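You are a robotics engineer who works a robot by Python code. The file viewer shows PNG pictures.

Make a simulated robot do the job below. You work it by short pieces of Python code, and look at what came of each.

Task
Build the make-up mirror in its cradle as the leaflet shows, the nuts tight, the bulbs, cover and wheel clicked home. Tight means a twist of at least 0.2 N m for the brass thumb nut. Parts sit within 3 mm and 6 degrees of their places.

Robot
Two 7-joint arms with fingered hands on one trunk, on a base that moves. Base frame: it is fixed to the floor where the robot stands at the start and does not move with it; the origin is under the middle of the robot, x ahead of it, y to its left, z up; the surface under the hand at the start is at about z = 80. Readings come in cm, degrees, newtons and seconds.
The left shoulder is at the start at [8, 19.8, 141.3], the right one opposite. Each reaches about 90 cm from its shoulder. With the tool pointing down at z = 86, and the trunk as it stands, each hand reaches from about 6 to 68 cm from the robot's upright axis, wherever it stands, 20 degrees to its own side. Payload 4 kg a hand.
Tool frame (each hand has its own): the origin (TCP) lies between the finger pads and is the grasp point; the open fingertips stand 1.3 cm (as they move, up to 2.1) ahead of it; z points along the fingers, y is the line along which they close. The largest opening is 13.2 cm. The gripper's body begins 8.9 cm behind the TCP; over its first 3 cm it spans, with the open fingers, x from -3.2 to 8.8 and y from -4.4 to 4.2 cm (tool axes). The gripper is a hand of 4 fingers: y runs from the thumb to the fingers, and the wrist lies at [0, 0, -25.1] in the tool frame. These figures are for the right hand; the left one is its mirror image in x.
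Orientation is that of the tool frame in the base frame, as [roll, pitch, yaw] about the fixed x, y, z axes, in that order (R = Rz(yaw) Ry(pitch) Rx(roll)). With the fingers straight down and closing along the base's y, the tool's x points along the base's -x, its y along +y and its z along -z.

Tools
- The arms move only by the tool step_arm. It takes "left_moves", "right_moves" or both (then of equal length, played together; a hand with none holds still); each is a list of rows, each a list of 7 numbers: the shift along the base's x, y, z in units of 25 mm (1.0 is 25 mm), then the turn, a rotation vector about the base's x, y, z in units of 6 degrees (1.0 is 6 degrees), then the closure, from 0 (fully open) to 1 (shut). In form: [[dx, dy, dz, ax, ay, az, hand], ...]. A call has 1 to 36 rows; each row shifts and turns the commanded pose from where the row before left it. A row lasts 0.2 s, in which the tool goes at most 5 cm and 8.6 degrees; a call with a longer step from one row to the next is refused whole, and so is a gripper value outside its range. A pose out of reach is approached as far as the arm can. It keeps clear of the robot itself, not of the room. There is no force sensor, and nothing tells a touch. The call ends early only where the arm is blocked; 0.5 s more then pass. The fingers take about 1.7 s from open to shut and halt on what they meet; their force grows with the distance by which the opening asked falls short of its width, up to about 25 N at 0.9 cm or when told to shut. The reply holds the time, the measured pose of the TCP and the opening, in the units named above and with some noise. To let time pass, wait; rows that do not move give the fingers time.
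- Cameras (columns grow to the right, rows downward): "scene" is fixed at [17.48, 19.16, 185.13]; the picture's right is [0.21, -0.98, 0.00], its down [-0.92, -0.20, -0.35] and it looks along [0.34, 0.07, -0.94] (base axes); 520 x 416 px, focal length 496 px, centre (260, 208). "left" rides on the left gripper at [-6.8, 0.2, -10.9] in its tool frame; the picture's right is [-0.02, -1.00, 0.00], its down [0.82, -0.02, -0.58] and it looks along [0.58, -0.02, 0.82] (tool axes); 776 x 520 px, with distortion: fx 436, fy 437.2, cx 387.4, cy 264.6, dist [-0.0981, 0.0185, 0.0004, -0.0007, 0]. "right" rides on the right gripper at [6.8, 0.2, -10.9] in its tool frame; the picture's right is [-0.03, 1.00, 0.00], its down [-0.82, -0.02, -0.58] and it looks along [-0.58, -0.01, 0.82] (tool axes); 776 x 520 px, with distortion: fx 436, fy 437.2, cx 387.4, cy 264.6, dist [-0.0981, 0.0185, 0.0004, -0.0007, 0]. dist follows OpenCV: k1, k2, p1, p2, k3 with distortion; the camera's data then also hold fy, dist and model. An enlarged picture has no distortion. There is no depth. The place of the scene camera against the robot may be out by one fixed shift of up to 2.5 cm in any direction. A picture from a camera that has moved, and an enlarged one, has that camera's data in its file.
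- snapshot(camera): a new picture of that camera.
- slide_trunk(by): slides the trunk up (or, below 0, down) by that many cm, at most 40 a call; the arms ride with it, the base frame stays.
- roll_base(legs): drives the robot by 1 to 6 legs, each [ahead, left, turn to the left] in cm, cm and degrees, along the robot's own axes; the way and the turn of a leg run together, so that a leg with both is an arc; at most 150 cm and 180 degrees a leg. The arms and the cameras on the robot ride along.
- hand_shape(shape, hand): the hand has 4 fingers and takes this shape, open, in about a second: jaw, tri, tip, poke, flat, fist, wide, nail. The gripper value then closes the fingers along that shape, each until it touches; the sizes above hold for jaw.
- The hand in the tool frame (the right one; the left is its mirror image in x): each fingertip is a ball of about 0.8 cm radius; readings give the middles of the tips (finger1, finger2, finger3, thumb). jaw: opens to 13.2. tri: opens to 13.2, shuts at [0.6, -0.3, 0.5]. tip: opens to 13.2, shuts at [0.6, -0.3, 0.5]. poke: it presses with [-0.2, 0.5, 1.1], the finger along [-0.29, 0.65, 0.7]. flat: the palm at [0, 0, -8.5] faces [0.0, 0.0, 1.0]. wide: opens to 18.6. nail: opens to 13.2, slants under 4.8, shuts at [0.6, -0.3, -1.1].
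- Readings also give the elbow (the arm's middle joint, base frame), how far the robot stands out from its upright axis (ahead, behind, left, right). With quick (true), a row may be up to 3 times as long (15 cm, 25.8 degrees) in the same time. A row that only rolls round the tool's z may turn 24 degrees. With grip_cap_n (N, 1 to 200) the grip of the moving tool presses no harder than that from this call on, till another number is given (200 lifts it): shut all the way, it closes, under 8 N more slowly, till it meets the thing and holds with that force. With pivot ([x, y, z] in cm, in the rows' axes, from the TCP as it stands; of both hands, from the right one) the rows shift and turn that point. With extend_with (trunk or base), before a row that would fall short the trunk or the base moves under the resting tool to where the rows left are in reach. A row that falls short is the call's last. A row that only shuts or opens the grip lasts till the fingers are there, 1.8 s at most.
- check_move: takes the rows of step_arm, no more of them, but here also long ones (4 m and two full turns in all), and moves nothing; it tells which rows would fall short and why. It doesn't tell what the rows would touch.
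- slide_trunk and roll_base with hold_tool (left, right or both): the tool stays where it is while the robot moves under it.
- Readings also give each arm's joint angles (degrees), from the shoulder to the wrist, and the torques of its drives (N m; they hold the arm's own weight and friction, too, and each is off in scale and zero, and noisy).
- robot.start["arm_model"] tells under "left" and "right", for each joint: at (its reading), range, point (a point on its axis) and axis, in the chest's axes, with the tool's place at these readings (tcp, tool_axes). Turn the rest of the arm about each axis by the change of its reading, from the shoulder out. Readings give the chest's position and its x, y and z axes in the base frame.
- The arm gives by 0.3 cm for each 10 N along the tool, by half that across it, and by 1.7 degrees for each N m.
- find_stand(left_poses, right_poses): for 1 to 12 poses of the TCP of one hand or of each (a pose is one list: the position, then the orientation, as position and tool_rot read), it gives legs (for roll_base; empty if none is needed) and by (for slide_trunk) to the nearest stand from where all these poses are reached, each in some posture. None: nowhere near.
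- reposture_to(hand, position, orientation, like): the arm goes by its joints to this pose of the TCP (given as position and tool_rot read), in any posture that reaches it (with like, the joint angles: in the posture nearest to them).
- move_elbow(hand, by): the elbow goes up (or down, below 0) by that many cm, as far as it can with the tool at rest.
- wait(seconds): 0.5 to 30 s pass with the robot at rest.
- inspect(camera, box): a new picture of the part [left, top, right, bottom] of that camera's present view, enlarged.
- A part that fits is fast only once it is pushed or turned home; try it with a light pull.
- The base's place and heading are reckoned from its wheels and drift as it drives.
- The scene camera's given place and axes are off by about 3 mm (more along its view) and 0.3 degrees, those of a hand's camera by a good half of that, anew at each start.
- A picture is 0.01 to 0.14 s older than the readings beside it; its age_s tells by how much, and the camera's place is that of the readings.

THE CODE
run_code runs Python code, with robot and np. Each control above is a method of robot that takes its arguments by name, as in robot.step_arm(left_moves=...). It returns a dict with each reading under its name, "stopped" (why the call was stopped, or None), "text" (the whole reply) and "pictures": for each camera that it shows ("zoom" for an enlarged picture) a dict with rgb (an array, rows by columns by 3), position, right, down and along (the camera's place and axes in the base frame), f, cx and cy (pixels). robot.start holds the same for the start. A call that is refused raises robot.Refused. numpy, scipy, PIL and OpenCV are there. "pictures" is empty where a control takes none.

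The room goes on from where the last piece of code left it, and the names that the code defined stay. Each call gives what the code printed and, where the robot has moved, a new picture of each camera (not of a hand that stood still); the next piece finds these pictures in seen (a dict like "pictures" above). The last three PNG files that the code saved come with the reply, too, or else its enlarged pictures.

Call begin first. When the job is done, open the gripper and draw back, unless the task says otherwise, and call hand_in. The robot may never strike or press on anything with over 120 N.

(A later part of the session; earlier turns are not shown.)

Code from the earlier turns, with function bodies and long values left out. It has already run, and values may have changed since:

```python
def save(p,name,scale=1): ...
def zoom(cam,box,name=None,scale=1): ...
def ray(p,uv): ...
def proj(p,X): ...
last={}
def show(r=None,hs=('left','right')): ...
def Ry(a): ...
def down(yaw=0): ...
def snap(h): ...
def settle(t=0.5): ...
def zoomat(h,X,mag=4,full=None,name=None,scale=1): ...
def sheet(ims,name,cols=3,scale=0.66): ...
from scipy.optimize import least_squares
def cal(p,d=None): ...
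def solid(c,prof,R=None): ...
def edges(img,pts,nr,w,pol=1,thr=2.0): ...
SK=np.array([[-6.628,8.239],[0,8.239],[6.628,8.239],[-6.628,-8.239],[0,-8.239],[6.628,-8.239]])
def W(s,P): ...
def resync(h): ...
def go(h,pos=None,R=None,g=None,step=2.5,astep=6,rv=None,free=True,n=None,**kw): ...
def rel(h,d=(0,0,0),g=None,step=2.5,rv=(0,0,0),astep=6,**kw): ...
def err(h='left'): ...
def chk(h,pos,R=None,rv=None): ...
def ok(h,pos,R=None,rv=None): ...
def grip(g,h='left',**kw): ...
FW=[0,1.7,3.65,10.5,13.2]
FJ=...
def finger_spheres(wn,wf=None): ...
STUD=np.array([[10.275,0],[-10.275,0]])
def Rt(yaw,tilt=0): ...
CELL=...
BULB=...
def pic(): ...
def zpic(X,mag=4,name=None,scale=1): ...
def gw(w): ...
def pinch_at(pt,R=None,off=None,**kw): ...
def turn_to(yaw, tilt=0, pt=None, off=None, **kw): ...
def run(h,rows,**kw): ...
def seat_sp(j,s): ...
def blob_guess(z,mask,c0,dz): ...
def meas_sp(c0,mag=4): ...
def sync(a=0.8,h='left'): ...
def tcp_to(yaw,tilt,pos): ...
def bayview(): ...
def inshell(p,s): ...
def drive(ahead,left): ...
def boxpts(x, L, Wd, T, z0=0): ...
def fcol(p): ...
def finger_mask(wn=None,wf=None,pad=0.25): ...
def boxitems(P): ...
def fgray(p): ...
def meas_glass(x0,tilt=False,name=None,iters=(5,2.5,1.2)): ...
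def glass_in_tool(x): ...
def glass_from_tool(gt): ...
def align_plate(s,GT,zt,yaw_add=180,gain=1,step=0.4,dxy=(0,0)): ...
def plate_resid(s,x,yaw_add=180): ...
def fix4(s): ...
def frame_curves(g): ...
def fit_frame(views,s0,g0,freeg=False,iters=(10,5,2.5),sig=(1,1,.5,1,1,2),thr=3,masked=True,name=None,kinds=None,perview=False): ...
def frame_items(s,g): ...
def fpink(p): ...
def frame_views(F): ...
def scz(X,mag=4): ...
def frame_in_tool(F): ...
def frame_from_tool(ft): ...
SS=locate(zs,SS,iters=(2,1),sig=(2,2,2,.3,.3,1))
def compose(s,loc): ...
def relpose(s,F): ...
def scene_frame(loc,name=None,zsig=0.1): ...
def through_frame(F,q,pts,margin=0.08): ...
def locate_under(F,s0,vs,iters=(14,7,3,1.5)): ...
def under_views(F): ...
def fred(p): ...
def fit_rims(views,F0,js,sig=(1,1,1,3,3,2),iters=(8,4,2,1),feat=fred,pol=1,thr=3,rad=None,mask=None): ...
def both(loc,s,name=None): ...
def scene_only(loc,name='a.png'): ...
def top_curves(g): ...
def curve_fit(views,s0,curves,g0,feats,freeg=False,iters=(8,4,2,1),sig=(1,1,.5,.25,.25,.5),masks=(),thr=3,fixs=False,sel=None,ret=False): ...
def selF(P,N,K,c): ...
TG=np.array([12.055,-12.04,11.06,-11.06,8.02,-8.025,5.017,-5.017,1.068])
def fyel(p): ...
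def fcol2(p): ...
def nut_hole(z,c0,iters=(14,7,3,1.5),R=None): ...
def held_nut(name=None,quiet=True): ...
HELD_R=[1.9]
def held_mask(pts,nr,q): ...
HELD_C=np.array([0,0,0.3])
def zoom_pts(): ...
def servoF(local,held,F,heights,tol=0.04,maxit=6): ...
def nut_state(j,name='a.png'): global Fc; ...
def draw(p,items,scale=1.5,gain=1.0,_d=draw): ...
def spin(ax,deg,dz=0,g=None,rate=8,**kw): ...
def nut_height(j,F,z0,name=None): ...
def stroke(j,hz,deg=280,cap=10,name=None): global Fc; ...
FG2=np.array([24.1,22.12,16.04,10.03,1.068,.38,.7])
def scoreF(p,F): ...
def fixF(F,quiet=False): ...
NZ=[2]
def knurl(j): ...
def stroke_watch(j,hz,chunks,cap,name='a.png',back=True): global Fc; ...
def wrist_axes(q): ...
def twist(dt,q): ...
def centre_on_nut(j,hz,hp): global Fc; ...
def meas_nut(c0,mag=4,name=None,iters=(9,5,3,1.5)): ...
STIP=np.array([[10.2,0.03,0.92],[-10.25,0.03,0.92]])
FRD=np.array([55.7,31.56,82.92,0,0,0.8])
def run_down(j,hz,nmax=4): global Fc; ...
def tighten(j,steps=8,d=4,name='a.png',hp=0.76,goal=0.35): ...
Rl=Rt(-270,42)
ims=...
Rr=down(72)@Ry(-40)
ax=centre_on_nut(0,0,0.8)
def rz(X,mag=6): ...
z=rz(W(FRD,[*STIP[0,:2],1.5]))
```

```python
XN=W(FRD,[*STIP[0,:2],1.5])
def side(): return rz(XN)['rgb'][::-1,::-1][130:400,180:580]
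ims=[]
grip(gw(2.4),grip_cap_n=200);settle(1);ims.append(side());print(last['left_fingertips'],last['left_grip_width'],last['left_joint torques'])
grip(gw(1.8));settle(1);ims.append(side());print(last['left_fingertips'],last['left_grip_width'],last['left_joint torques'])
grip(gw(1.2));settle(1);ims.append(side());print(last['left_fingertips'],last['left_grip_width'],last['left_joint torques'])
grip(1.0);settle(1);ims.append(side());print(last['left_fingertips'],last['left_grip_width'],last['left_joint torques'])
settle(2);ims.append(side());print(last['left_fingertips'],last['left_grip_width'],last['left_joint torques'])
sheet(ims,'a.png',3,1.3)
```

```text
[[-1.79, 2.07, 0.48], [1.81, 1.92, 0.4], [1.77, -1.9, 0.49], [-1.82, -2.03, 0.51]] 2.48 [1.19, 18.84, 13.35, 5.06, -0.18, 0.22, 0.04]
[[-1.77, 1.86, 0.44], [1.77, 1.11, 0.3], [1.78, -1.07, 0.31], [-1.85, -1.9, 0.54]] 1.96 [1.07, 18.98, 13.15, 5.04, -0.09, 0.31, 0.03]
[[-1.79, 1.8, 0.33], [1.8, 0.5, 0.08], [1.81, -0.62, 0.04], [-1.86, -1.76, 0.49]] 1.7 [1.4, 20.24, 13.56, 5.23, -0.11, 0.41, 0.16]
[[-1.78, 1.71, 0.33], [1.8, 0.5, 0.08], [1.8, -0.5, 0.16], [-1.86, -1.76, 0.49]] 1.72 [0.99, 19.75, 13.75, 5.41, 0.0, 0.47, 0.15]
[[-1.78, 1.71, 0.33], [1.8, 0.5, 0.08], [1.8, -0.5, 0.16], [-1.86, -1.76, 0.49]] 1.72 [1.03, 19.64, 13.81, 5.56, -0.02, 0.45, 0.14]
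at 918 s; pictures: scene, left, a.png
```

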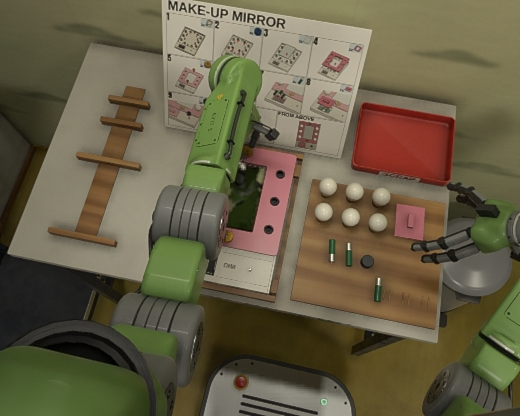

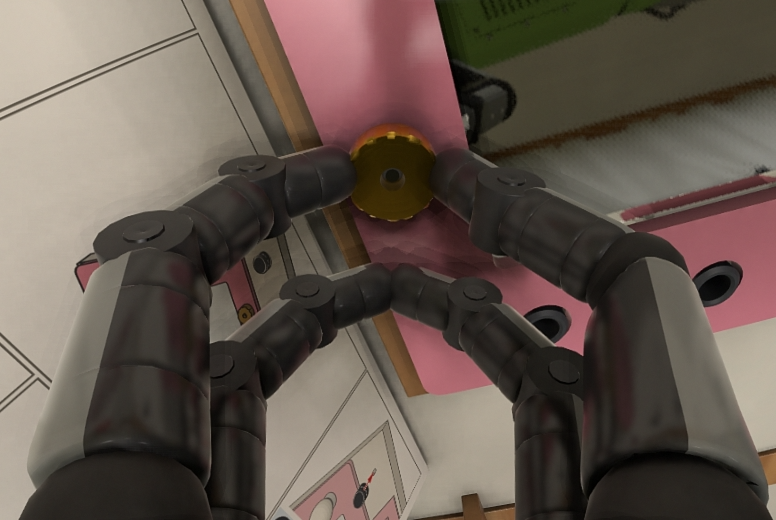

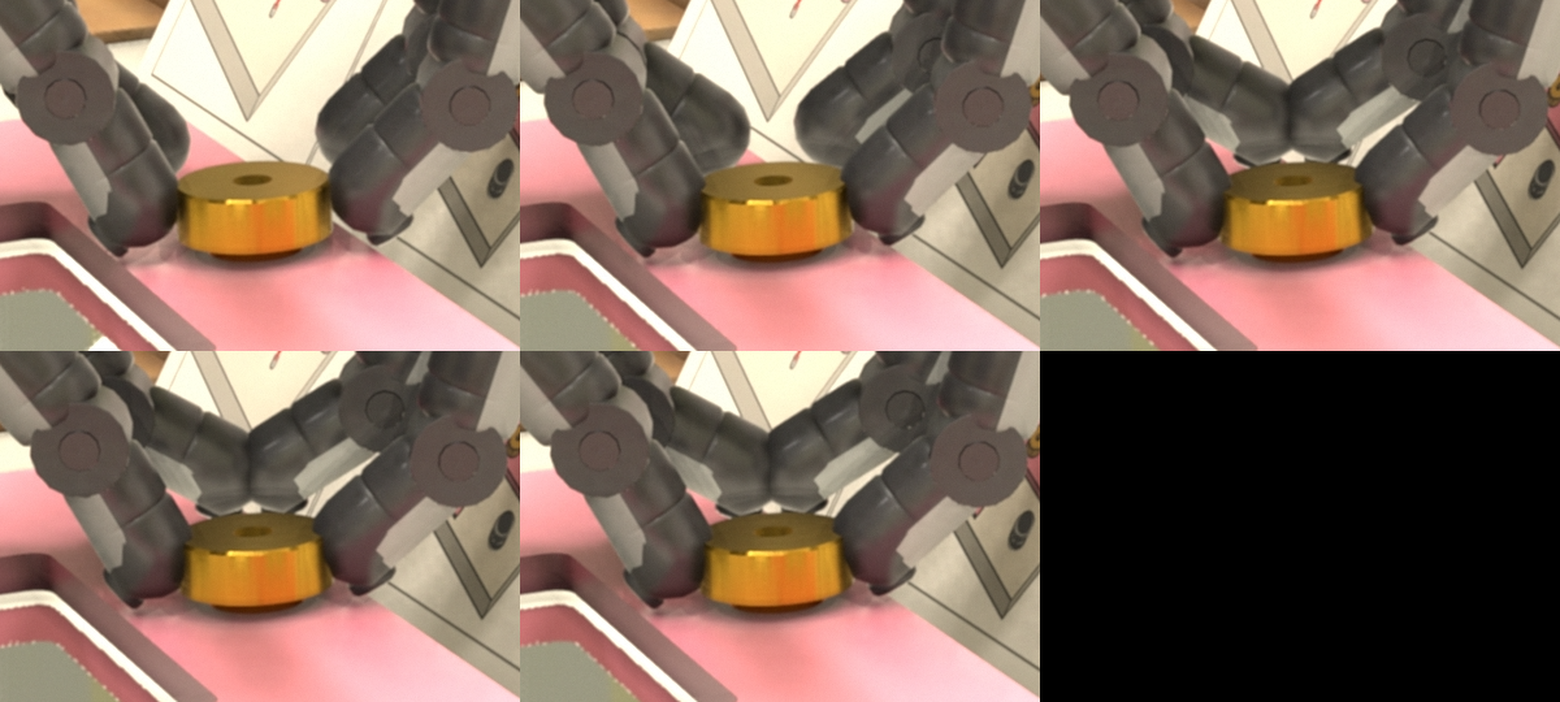

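```python
base=np.array([0,0,0,0,-0.16,0.18,-0.04]);ims=[];ims2=[];T=[]
for k in range(12):
    spin(ax,-5);w=twist(np.array(last['left_joint torques'])-base,last['left_joint angles']);T.append(-w[2]);print(-(k+1)*5,w,last['left_joint torques'][6],last['left_fingertips'][0],last['left_fingertips'][3])
    ims.append(side());ims2.append(knurl(0))
    if np.hypot(w[0],w[1])>9: print('side load');break
    if len(T)>2 and np.mean(T[-3:])>0.35: break
sheet(ims,'a.png',4,0.95);sheet([np.clip(i*1.4,0,255).astype(np.uint8) for i in ims2],'b.png',4,0.5)
```

```text
-5 [-1.12  1.25 -0.02] -0.04 [-1.78, 1.71, 0.33] [-1.84, -1.7, 0.52]
-10 [-0.49  2.2  -0.16] -0.16 [-1.78, 1.71, 0.33] [-1.96, -1.63, 0.53]
-15 [-0.35  2.01 -0.36] -0.36 [-1.78, 1.71, 0.33] [-1.96, -1.63, 0.53]
-20 [ 0.11  2.04 -0.16] -0.16 [-1.79, 1.49, 0.34] [-1.92, -1.57, 0.41]
-25 [ 3.76  2.13 -0.08] -0.08 [-1.82, 1.3, 0.43] [-1.87, -1.46, 0.43]
-30 [ 4.73  1.08 -0.13] -0.15 [-1.82, 1.3, 0.43] [-1.91, -1.32, 0.37]
-35 [ 5.56  1.76 -0.3 ] -0.31 [-1.82, 1.3, 0.43] [-1.91, -1.32, 0.37]
-40 [24.4  -0.14  0.02] -0.04 [-1.79, 0.59, 0.18] [-1.86, -0.64, 0.05]
side load
at 923 s; pictures: scene, left, a.png, b.png
```

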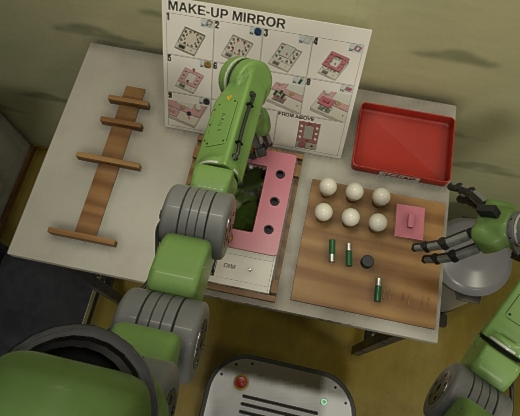

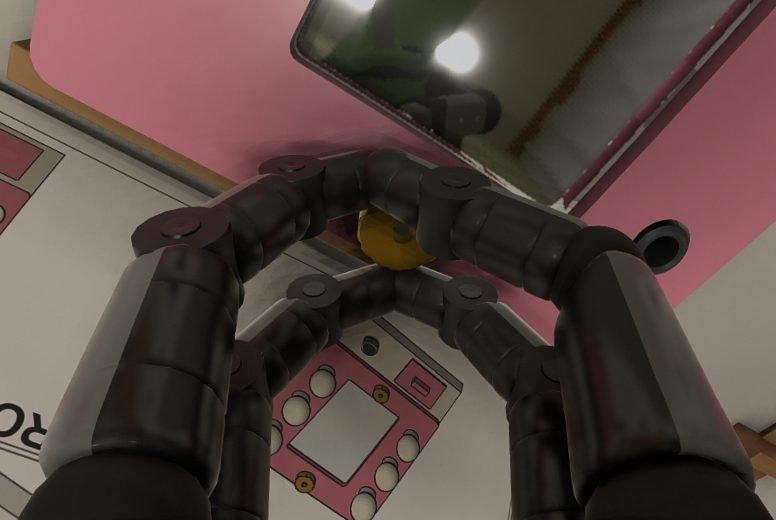

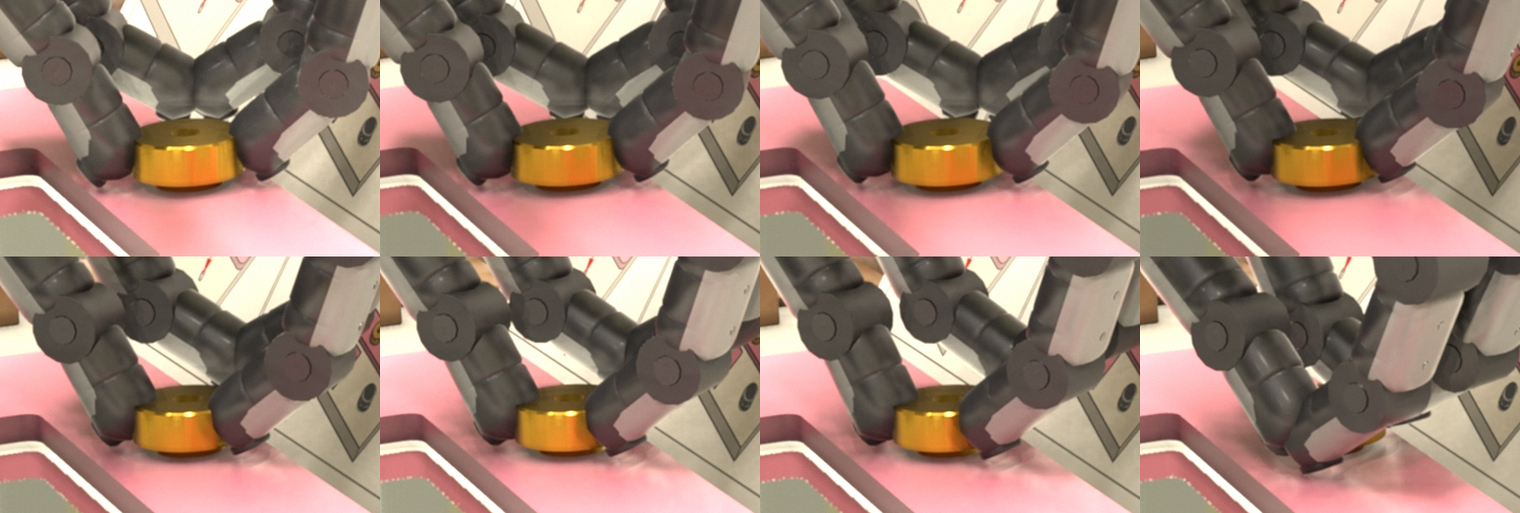

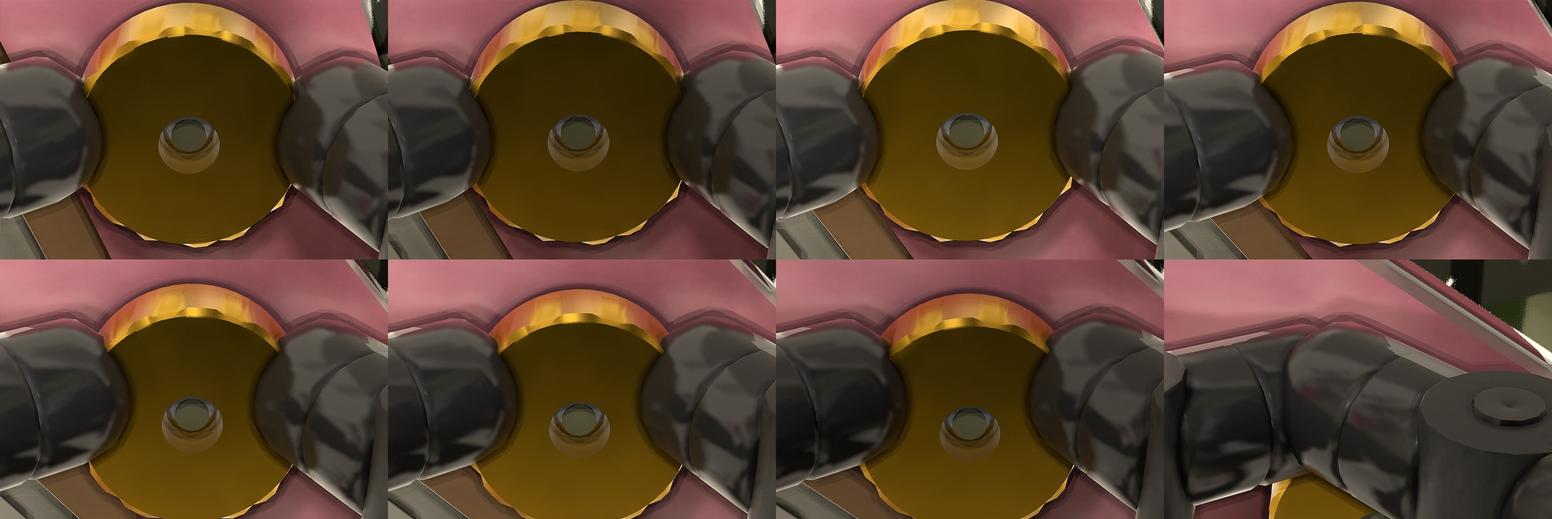

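```python
grip(gw(4.2));settle();print(last['left_joint torques'],err())
rel('left',[0,0,3],step=0.8);rel('left',[-8,6,4]);sync();settle()
zs=[scz(W(SS,c),6) for c in([9,0,2],[-10,0,2])]
it=[('poly',W(SS,solid([*c,2.3+1.18],[(.34,0)])),1) for c in STUD]+[('poly',W(SS,solid([*c,2.5],[(.62,0)])),1) for c in SK]+frame_items(compose(SS,np.array([0,0,2.3,0,0,0.])),FG2)[8:]
sheet([draw(z,it,1.5,1.1) for z in zs],'a.png',2,1)
```

```text
[1.83, 12.89, 8.44, 2.73, -0.39, 0.18, -0.1] (array([-0.78, -0.77, -0.01]), array([-0.27,  0.54, -0.26]))
OFF left [-1.02 -0.69 -0.55] [-0.36  1.07 -0.26] []
OFF left [-1.19 -1.06 -0.92] [-0.39  0.93 -0.26] []
at 929 s; pictures: scene, left, a.png
```

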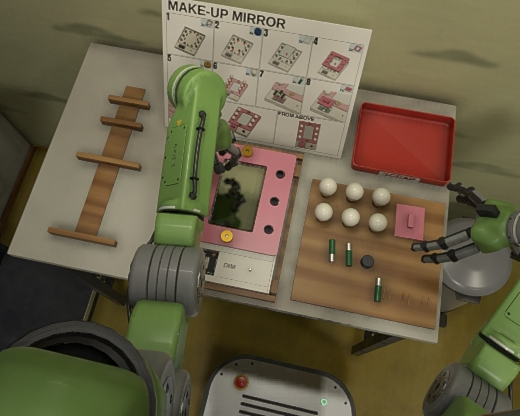

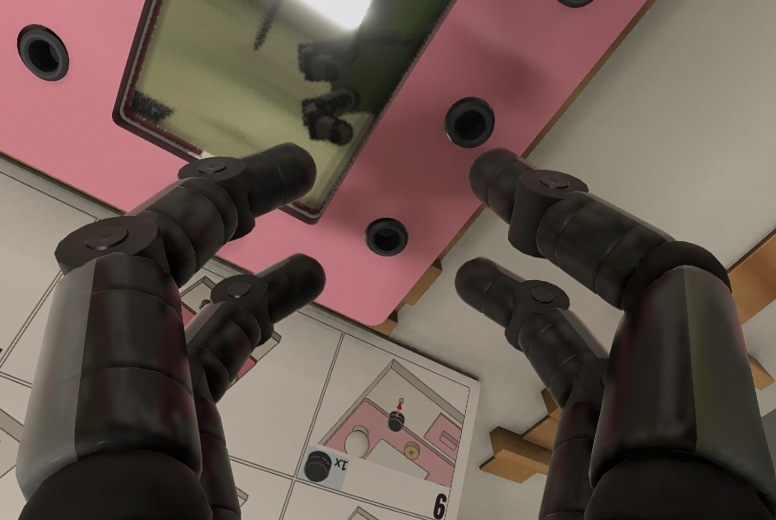

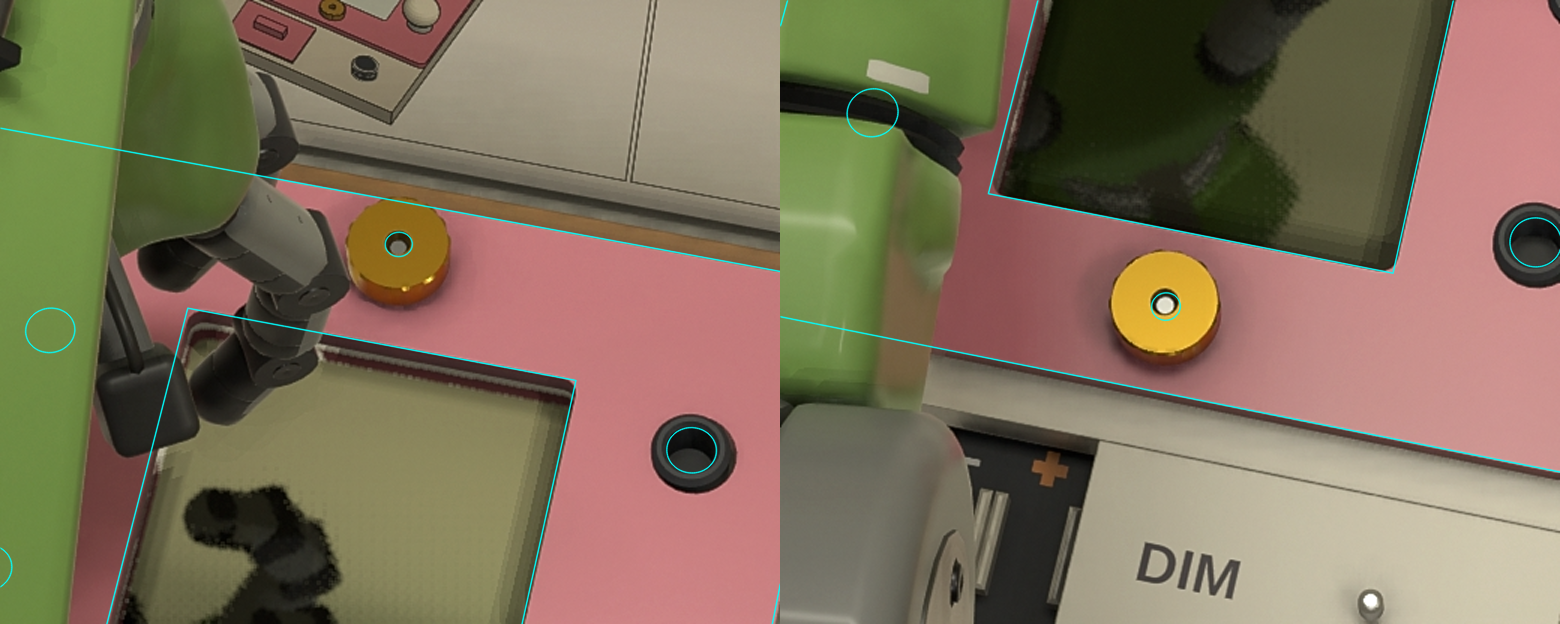

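```python
resync('left');STIP[0]=[10.33,0.0,0.92]
def close_soft(w0,cap=200):
    grip(gw(w0+0.2),grip_cap_n=cap);settle(.5)
    for w in(w0-0.4,w0-0.9,w0-1.4): grip(gw(max(w,0)));settle(.5)
    grip(1.0);settle(.7)
def tighten2(j,hp=0.88,steps=14,d=3,goal=0.33):
    ax=centre_on_nut(j,0,hp);base=[]
    for k in range(5): spin(ax,-2);base.append(last['left_joint torques'])
    spin(ax,10);settle();base=np.mean(base,0);print('base',base)
    ax=centre_on_nut(j,0,hp);s0=rz(XN)['rgb'][::-1,::-1]
    close_soft(2.6);f=np.array(last['left_fingertips']);g0=f[0,1]-f[3,1];print('tips',g0);T=[]
    for k in range(steps):
        spin(ax,-d);w=twist(np.array(last['left_joint torques'])-base,last['left_joint angles']);T.append(-w[2]);f=np.array(last['left_fingertips']);g=f[0,1]-f[3,1];print(-(k+1)*d,w,round(g,2))
        if np.hypot(w[0],w[1])>5 or g<g0-0.35: print('slip, stop');break
        if len(T)>3 and np.mean(T[-4:])>goal: break
    grip(gw(4.2));settle();s1=rz(XN)['rgb'][::-1,::-1]
    sheet([s0[200:360,280:480],s1[200:360,280:480]],'a.png',2,3.5)
turn_to(-125,0,W(FRD,[*STIP[0,:2],5]));settle();sync();pinch_at(W(FRD,[*STIP[0,:2],1.8]),step=.8);settle();print(err())
Fc=FRD.copy();tighten2(0)
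```

```text
(array([ 0.  , -0.  ,  0.16]), array([0.  , 0.19, 0.1 ]))
centre resid(tool) [-0.18 -0.08  1.  ] hole-vs-model [-0.03  0.13  0.  ]
centre resid(tool) [ 0.04  0.   -0.17] hole-vs-model [-0.02  0.13  0.  ]
centre resid(tool) [0.01 0.02 0.01] hole-vs-model [-0.03  0.13  0.  ]
base [ 1.41 18.64 12.73  4.9  -0.2   0.07 -0.04]
centre resid(tool) [-0.01 -0.11 -0.01] hole-vs-model [-0.03  0.13  0.  ]
centre resid(tool) [0.03 0.01 0.03] hole-vs-model [-0.03  0.13  0.  ]
tips 3.36
-3 [ 2.77  0.66 -0.05] 3.36
-6 [ 2.89  0.16 -0.11] 3.36
-9 [ 3.1   0.45 -0.2 ] 3.33
-12 [ 2.18  0.3  -0.14] 3.39
-15 [ 1.53  1.12 -0.16] 3.39
-18 [ 0.01  1.69 -0.24] 3.34
-21 [ 0.11  2.09 -0.34] 3.34
-24 [ 4.05  1.19 -0.02] 3.29
-27 [ 6.07  0.62 -0.1 ] 3.29
slip, stop
at 956 s; pictures: scene, left, a.png
```

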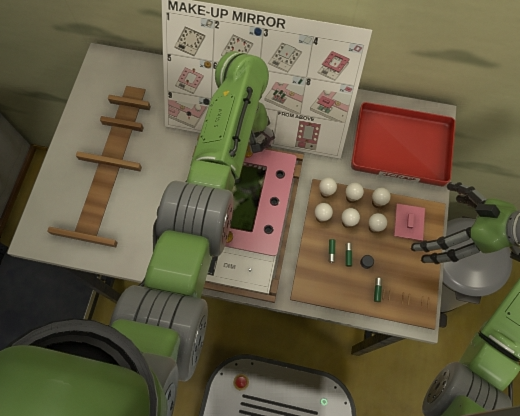

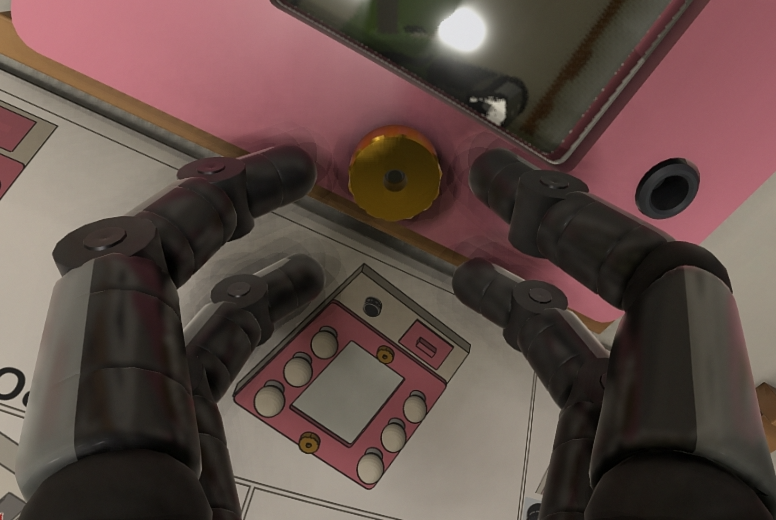

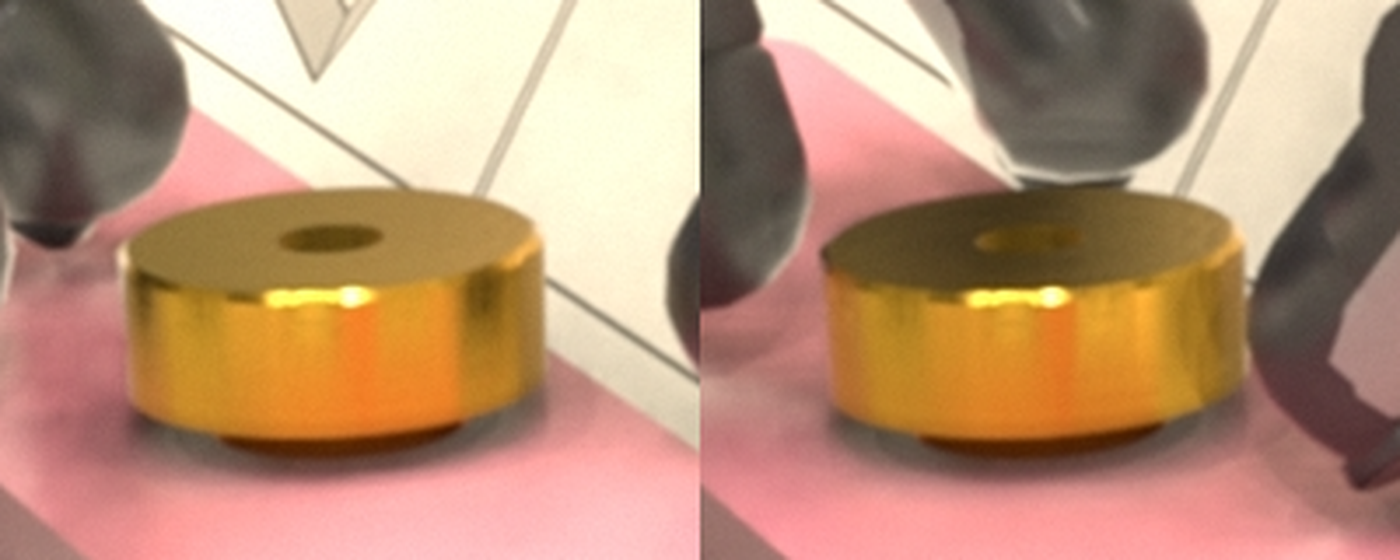

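```python
import inspect as _ins
resync('right')
rel('left',[0,0,3],step=0.6);settle()
rel('left',[0,0,6],step=1.5);settle()
go('right',[51,-33,97],down(0));settle()
show()
print(BULB,CELL)
```

```text
left [67.29, 32.45, 93.54] [-179.8, -0.1, 28.2] w 4.27 q [1.1, 27.0, 38.5, 29.5, 38.8, -116.6, -23.8]
right [50.98, -33.26, 96.77] [180.0, -0.2, 179.9] w 13.2 q [32.7, 8.3, 37.7, 68.5, 115.9, 152.6, -6.9]
t 963.3 stopped None
[array([54.61, 12.51, 84.87]), array([54.64,  6.65, 84.91]), array([54.65,  0.8 , 84.96]), array([60.65, 12.52, 84.93]), array([60.75,  6.64, 84.85]), array([60.71,  0.8 , 84.91])] [(array([44.9 ,  8.65, 81.32]), array([49.9 ,  9.39, 81.85])), (array([49.88,  5.74, 81.74]), array([44.85,  5.07, 81.49])), (array([43.63, -1.73, 81.55]), array([38.68, -1.75, 81.71]))]
at 963 s; pictures: scene, right, left
```

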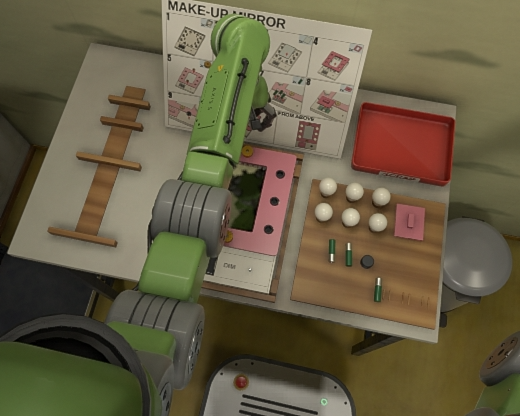

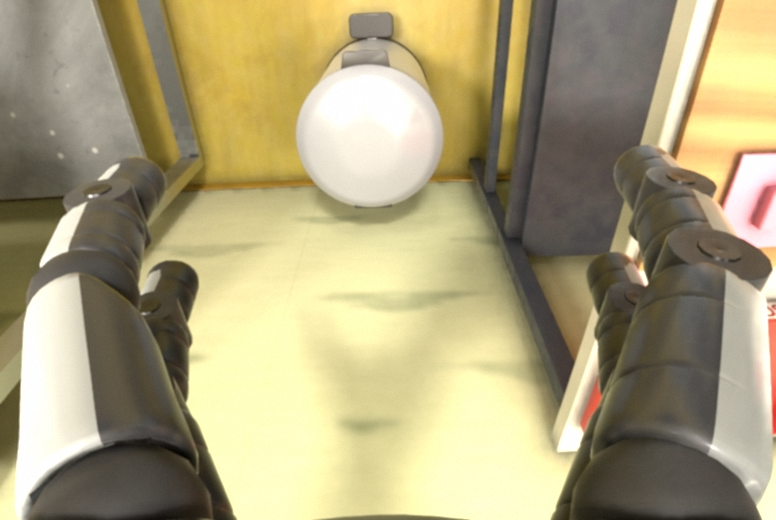

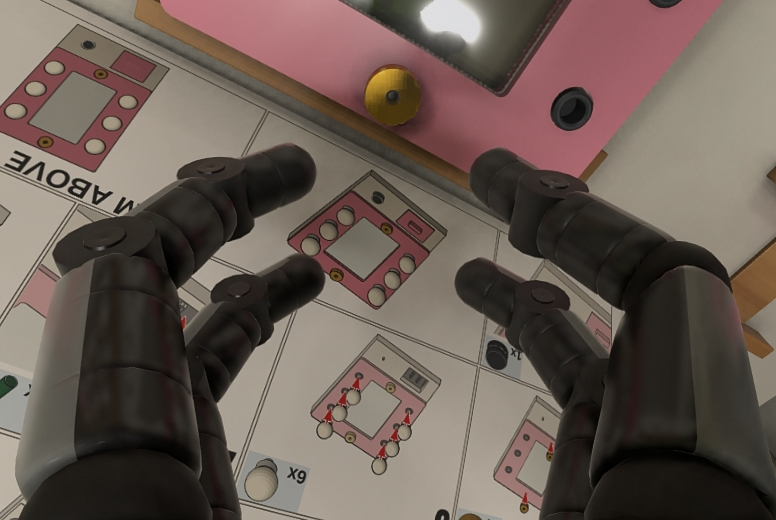

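```python
z=zoom('left',[200,330,480,517]);save(z,'a.png',1.3)
z=zoom('left',[270,160,490,310]);save(z,'b.png',1.3)
z=scz(np.array([57.7,6.6,84]),4);save(z,'c.png',1.8)
```

```text
at 963 s; pictures: a.png, b.png, c.png
```

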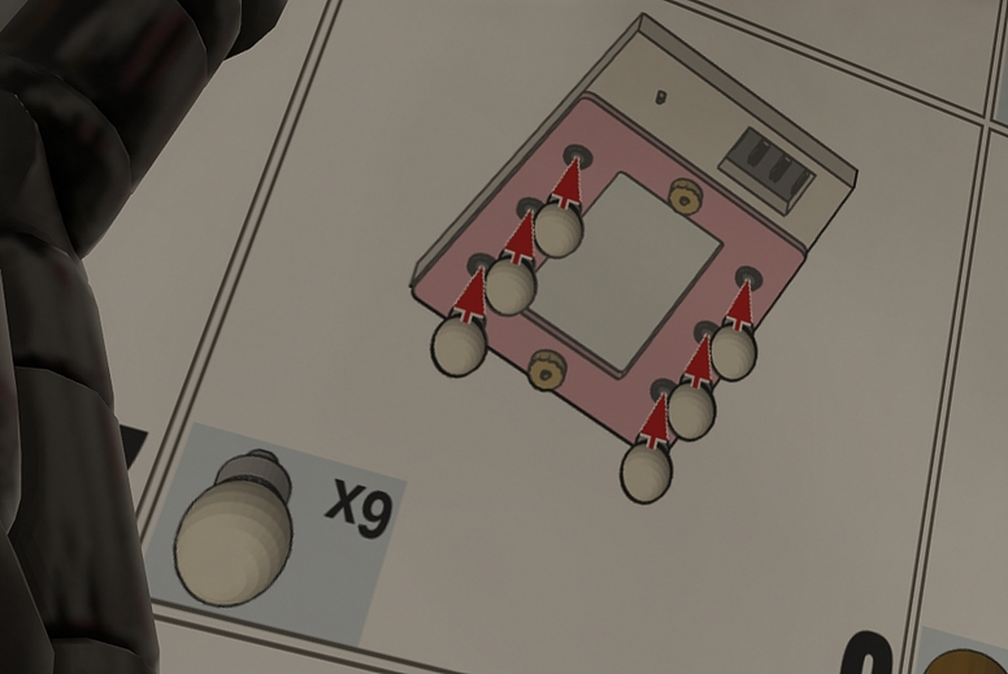

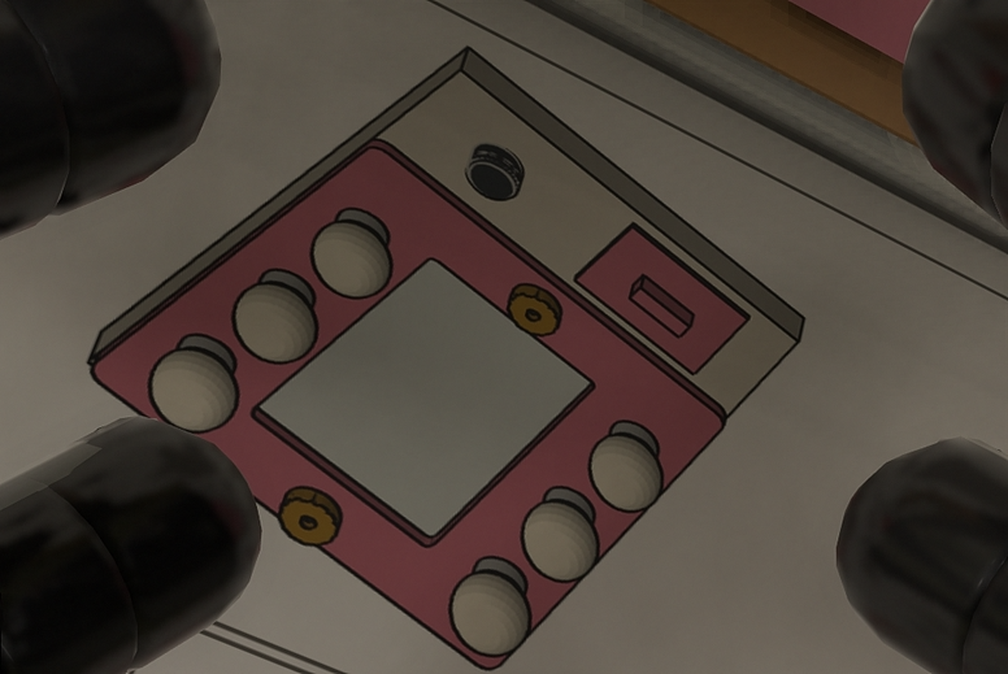

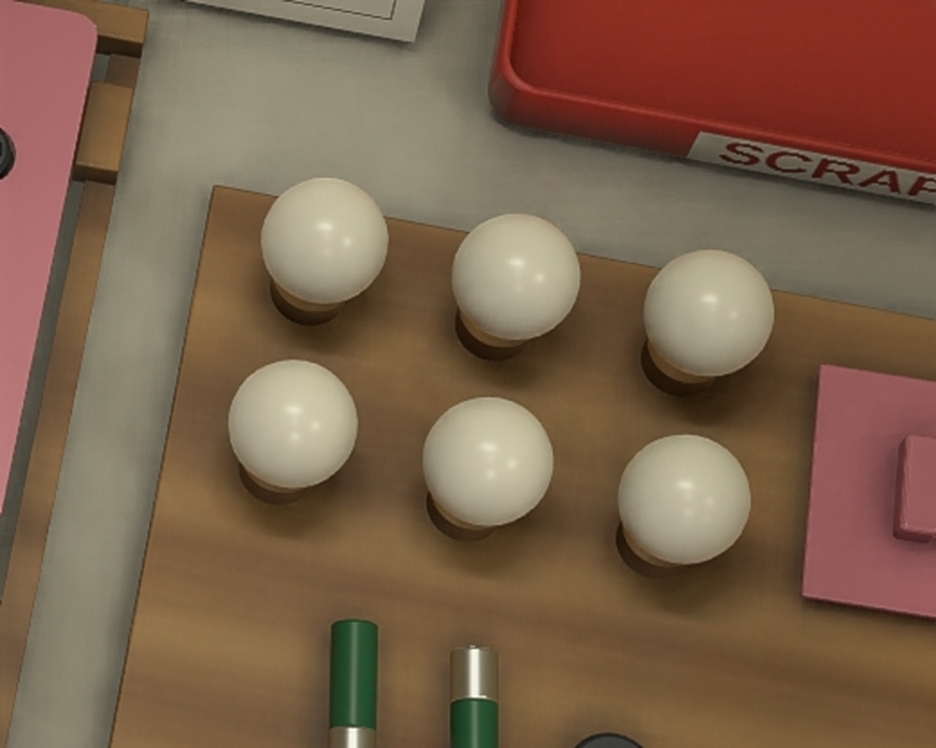

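```python
def Raim(cam,tgt):
    a=np.array(tgt,float)-cam;a/=np.linalg.norm(a)
    up=np.array([0,0,1.])-a*a[2];up/=np.linalg.norm(up)   # picture's down = world up
    x=-0.577*a-0.817*up;z=0.817*a-0.577*up
    x/=np.linalg.norm(x);z-=x*(z@x);z/=np.linalg.norm(z)
    R=np.array([x,np.cross(z,x),z]).T
    return np.array(cam,float)-R@np.array([6.8,0.2,-10.9]),R
P,R=Raim(np.array([44,-32,96.]),[57,6,87]);print(P,R,chk('right',P,R))
if ok('right',P,R):
    go('right',P,R);settle(1);show()
    z=rz(np.array([57.7,3,84]),4);save(z['rgb'][::-1,::-1].copy(),'a.png',1.4)
```

```text
[ 48.19 -20.37  92.48] [[-0.24 -0.95  0.22]
 [-0.7   0.32  0.63]
 [-0.67 -0.   -0.74]] every row is in reach
right fingertips at the last pose, as now bent (base frame): [[40.7, -19.0, 90.9], [41.5, -16.5, 93.3], [55.5, -21.3, 93.3], [54.7, -23.8, 90.9]]
left [67.28, 32.46, 93.55] [-179.8, -0.1, 28.2] w 4.27 q [1.1, 27.1, 38.4, 29.4, 38.8, -116.5, -23.8]
right [47.96, -20.56, 92.61] [180.0, 42.0, -108.7] w 13.2 q [42.9, -3.1, 34.1, 70.0, 159.0, 151.5, -74.1]
t 967.6 stopped None
at 968 s; pictures: scene, right, a.png
```

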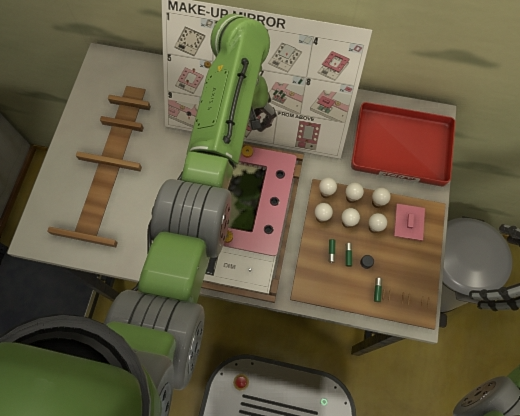

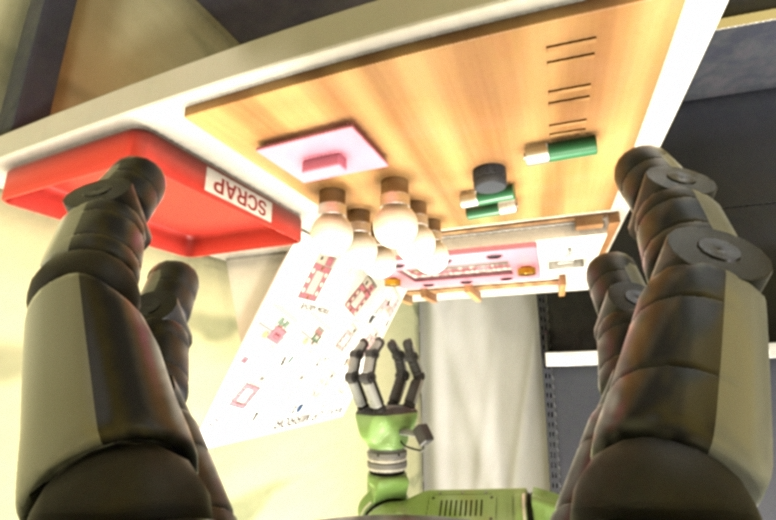

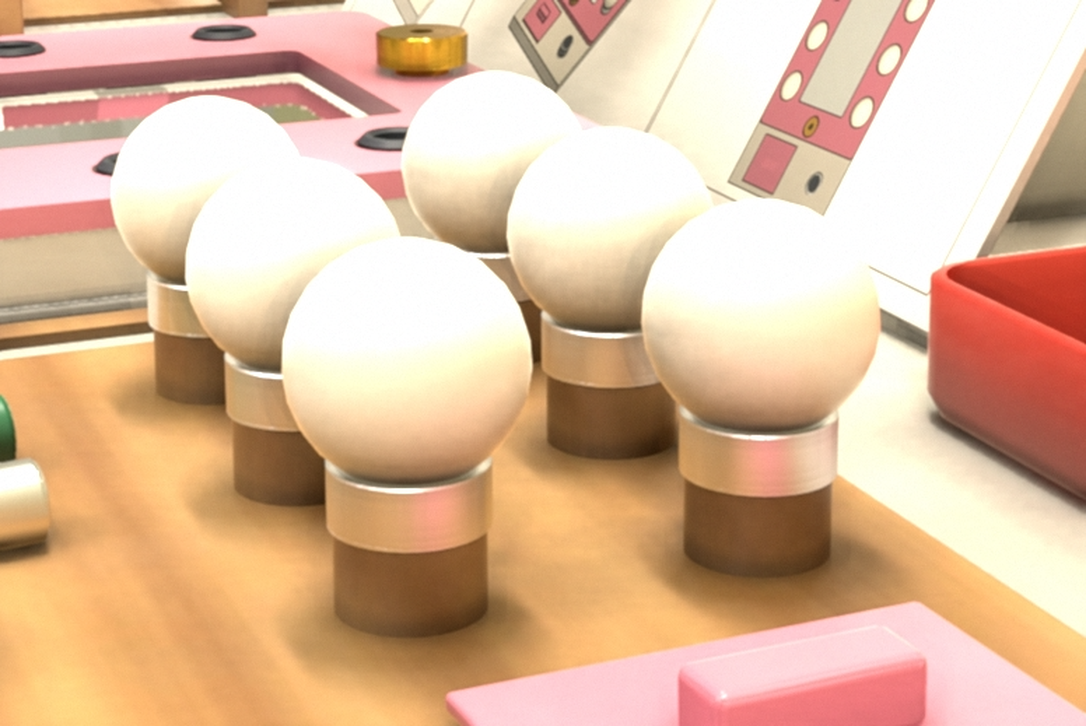

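```python
print(HELD_R,HELD_C,NZ,TG,FW,FJ)
for yaw in(0,-180,-90):
  for dz in(0,-0.3):
    out=[]
    for w in(2.2,2.7,3.2,3.7,4.2):
        F=finger_spheres(w);P=(F[:,:3]-[0,0,.5])@down(yaw).T+[0,0,dz]
        out.append([round(float((np.linalg.norm(P-c,axis=1)-2-F[:,3]).min()),2) for c in([0,0,0],[0,-5.85,0],[6.05,0,0],[-6.05,0,0])])
    print(yaw,dz,out)
```

```text
[1.9] [0.  0.  0.3] [2] [ 12.05 -12.04  11.06 -11.06   8.02  -8.03   5.02  -5.02   1.07] [0, 1.7, 3.65, 10.5, 13.2] [[[ 2.24 -0.93]
  [ 3.68 -4.08]
  [-1.71 -1.44]
  [-3.66 -4.55]]

 [[ 3.36 -1.15]
  [ 4.63 -4.25]
  [-2.74 -1.64]
  [-4.53 -4.71]]

 [[ 4.1  -1.29]
  [ 5.17 -4.36]
  [-3.5  -1.58]
  [-5.07 -4.75]]

 [[ 6.46 -1.98]
  [ 6.11 -5.19]
  [-6.04 -1.84]
  [-6.09 -5.23]]

 [[ 7.01 -1.87]
  [ 5.95 -4.94]
  [-7.06 -1.79]
  [-5.79 -5.38]]]
0 0 [[-0.18, 0.99, 1.86, 1.86], [0.0, 0.83, 1.96, 1.96], [0.2, 0.68, 2.08, 2.08], [0.4, 0.53, 2.21, 2.21], [0.61, 0.4, 2.35, 2.35]]
0 -0.3 [[-0.17, 0.87, 1.87, 1.87], [0.02, 0.7, 1.97, 1.97], [0.21, 0.54, 2.09, 2.09], [0.42, 0.39, 2.22, 2.22], [0.63, 0.26, 2.35, 2.35]]
-180 0 [[-0.18, 0.37, 1.86, 1.86], [0.0, 0.26, 1.96, 1.96], [0.2, 0.16, 2.08, 2.08], [0.4, 0.06, 2.21, 2.21], [0.61, -0.03, 2.35, 2.35]]
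-180 -0.3 [[-0.17, 0.23, 1.87, 1.87], [0.02, 0.12, 1.97, 1.97], [0.21, 0.01, 2.09, 2.09], [0.42, -0.09, 2.22, 2.22], [0.63, -0.18, 2.35, 2.35]]
-90 0 [[-0.18, 1.67, 0.51, 1.15], [0.0, 1.79, 0.4, 0.99], [0.2, 1.91, 0.29, 0.83], [0.4, 2.04, 0.19, 0.67], [0.61, 2.18, 0.09, 0.54]]
-90 -0.3 [[-0.17, 1.68, 0.38, 1.03], [0.02, 1.8, 0.26, 0.86], [0.21, 1.92, 0.14, 0.69], [0.42, 2.05, 0.03, 0.54], [0.63, 2.19, -0.05, 0.4]]
at 968 s; pictures: none, as the robot has not moved
```

```python
rel('left',[-4,-3,4]);
tcp_to(-80,0,[57,20,97.5]);tcp_to(0,0,[54.8,12.6,96]);grip(gw(3.7));settle(1);show(hs=('left',))
def fib(n=600):
    i=np.arange(n)+.5;ph=np.arccos(1-2*i/n);th=np.pi*(1+5**.5)*i
    return np.c_[np.cos(th)*np.sin(ph),np.sin(th)*np.sin(ph),np.cos(ph)]
def sph_ring(q,c,r,n=120):
    d=np.array(c,float)-q['position'];D=np.linalg.norm(d);a=d/D
    u=np.cross(a,q['down']);u/=np.linalg.norm(u);v=np.cross(a,u);t=np.linspace(0,2*np.pi,n,endpoint=False)
    N=np.outer(np.cos(t),u)+np.outer(np.sin(t),v)
    return c-a*r*r/D+N*r*np.sqrt(1-(r/D)**2),N
def fit_sph(views,c0,r0=2.0,free_r=False,iters=(14,6,3,2),feat=None,mask=None,prior=(2,2,2),thr=2.5,pol=-1):
    feat=feat or fcol
    views=[cal(q) for q in views];ims=[feat(q) for q in views];x=np.r_[c0,r0];x0=x.copy()
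    for w in iters:
        obs=[]
        for q,im in zip(views,ims):
            X,N=sph_ring(q,x[:3],x[3]);uv=proj(q,X);nr=proj(q,X+.01*N)-uv;nr/=np.linalg.norm(nr,axis=1)[:,None]
            if mask is not None: m=mask(uv,nr,q);uv,nr=uv[m],nr[m]
            E,o_,mm=edges(im,uv,nr,w*max(1,q['f']/700),pol,thr/max(1,q['f']/1400))
            if len(E)>10: obs.append((q,np.array([ray(q,e)[1] for e in E])))
        def raw(xx):
            out=[]
            for q,D in obs:
                v=xx[:3]-q['position'];out.append(np.sqrt(np.maximum(v@v-(D@v)**2,1e-9))-xx[3])
            return np.concatenate(out)
        f=0.012*max(1,w/2.5)
        def res(xx):
            e=raw(xx);return np.r_[np.sign(e)*np.sqrt(np.log1p((e/f)**2))*.6,(xx[:3]-x0[:3])/np.array(prior),(xx[3]-r0)*(1 if free_r else 1e4)]
        x=least_squares(res,x,x_scale=.1,max_nfev=30).x
    e=raw(x);return x,round(float(np.median(np.abs(e))),3),len(e)
pB0=pic();it=[]
BL=[]
for b in BULB:
    c=b+[.2,.2,.2]
    try:
        x,e,n=fit_sph([pB0],c,mask=finger_mask());print(c,x,e,n);it.append(('poly',sph_ring(pB0,x[:3],2)[0],1))
    except Exception as ex: print(c,'no')
save(draw(pB0,it,1.3),'a.png')
```

```text
left [54.87, 12.52, 96.07] [179.8, -0.1, 179.7] w 3.55 q [-23.8, -3.6, 85.0, 13.7, 39.1, -117.1, 153.0]
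t 976.0 stopped None
[54.81 12.71 85.07] [54.43 12.56 83.83  2.  ] 0.004 120
[54.84  6.85 85.11] [54.53  6.48 83.87  2.  ] 0.008 86
[54.85  1.   85.16] [54.59  0.36 83.83  2.  ] 0.005 111
[60.85 12.72 85.13] [60.71 12.66 83.67  2.  ] 0.002 51
[60.95  6.84 85.05] [60.81  6.53 83.73  2.  ] 0.004 54
[60.91  1.   85.11] [60.9   0.4  83.75  2.  ] 0.006 54
at 976 s; pictures: scene, left, a.png
```

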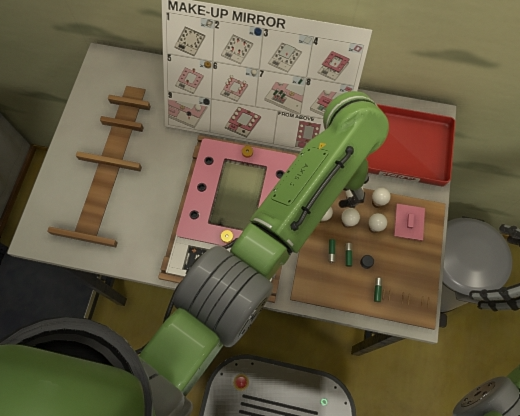

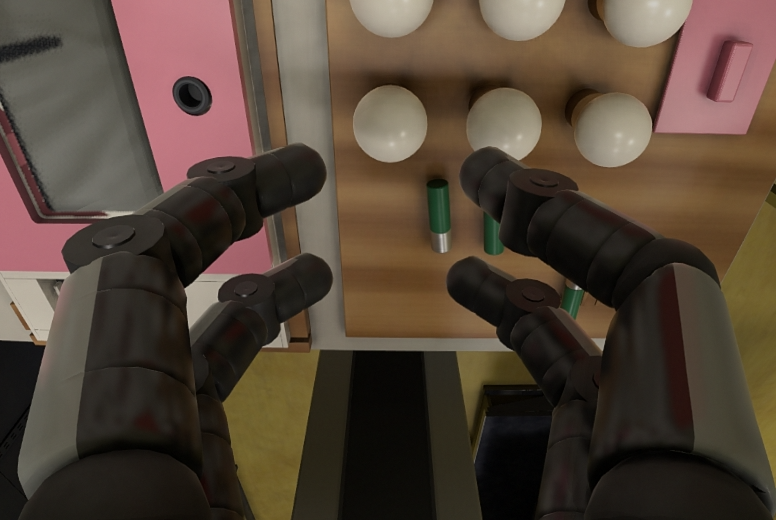

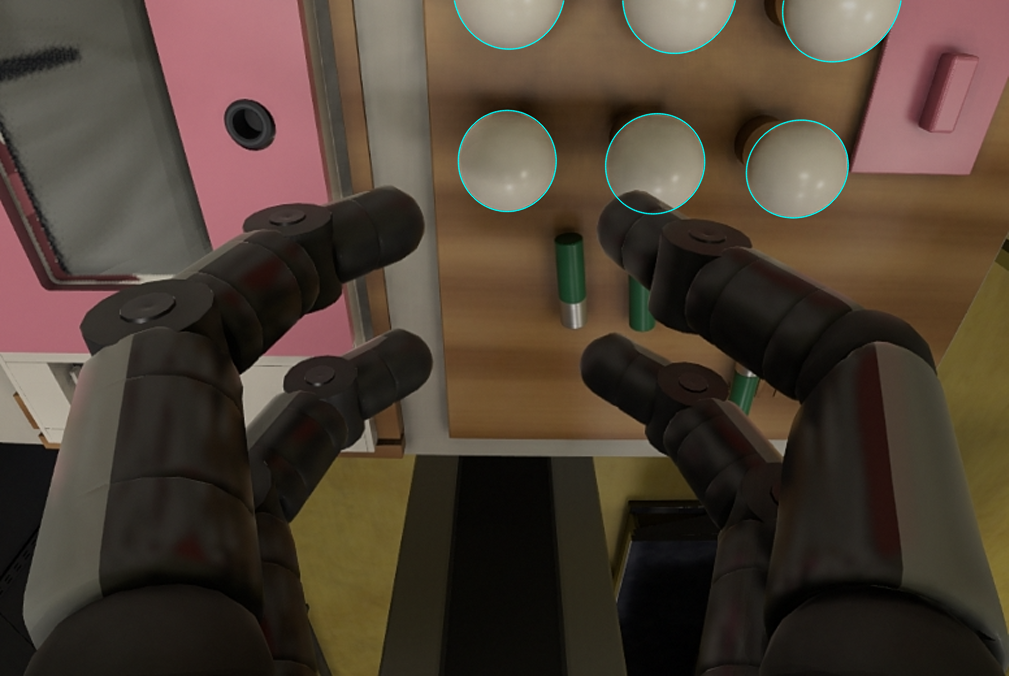

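```python
go('left',[54.8,12.6,89.5],step=1.5);settle(.7);pB1=pic()
for k in range(3):
    x1,e,n=fit_sph([pB1],BULB[k]+[.2,0,0],r0=1.9,mask=finger_mask());x0,e0,n0=fit_sph([pB0],BULB[k]+[.2,0,0],r0=1.9,mask=finger_mask())
    print(k,x0,x1,e,n)
    if k==0: print(fit_sph([pB0,pB1],x1[:3],1.9,True,mask=finger_mask()))
print(err())
save(pB1,'a.png',.3)
```

```text
0 [54.79 12.58 84.99  1.9 ] [54.79 12.57 84.81  1.9 ] 0.005 120
(array([54.62, 12.57, 84.44,  1.95]), 0.006, 240)
1 [54.88  6.8  85.02  1.9 ] [54.85  6.74 84.8   1.9 ] 0.004 49
2 [54.94  0.98 84.98  1.9 ] [54.93  0.93 84.84  1.9 ] 0.007 75
(array([ 0.11, -0.03,  0.06]), array([ 0.3,  0.1, -0.3]))
at 978 s; pictures: scene, left, a.png
```

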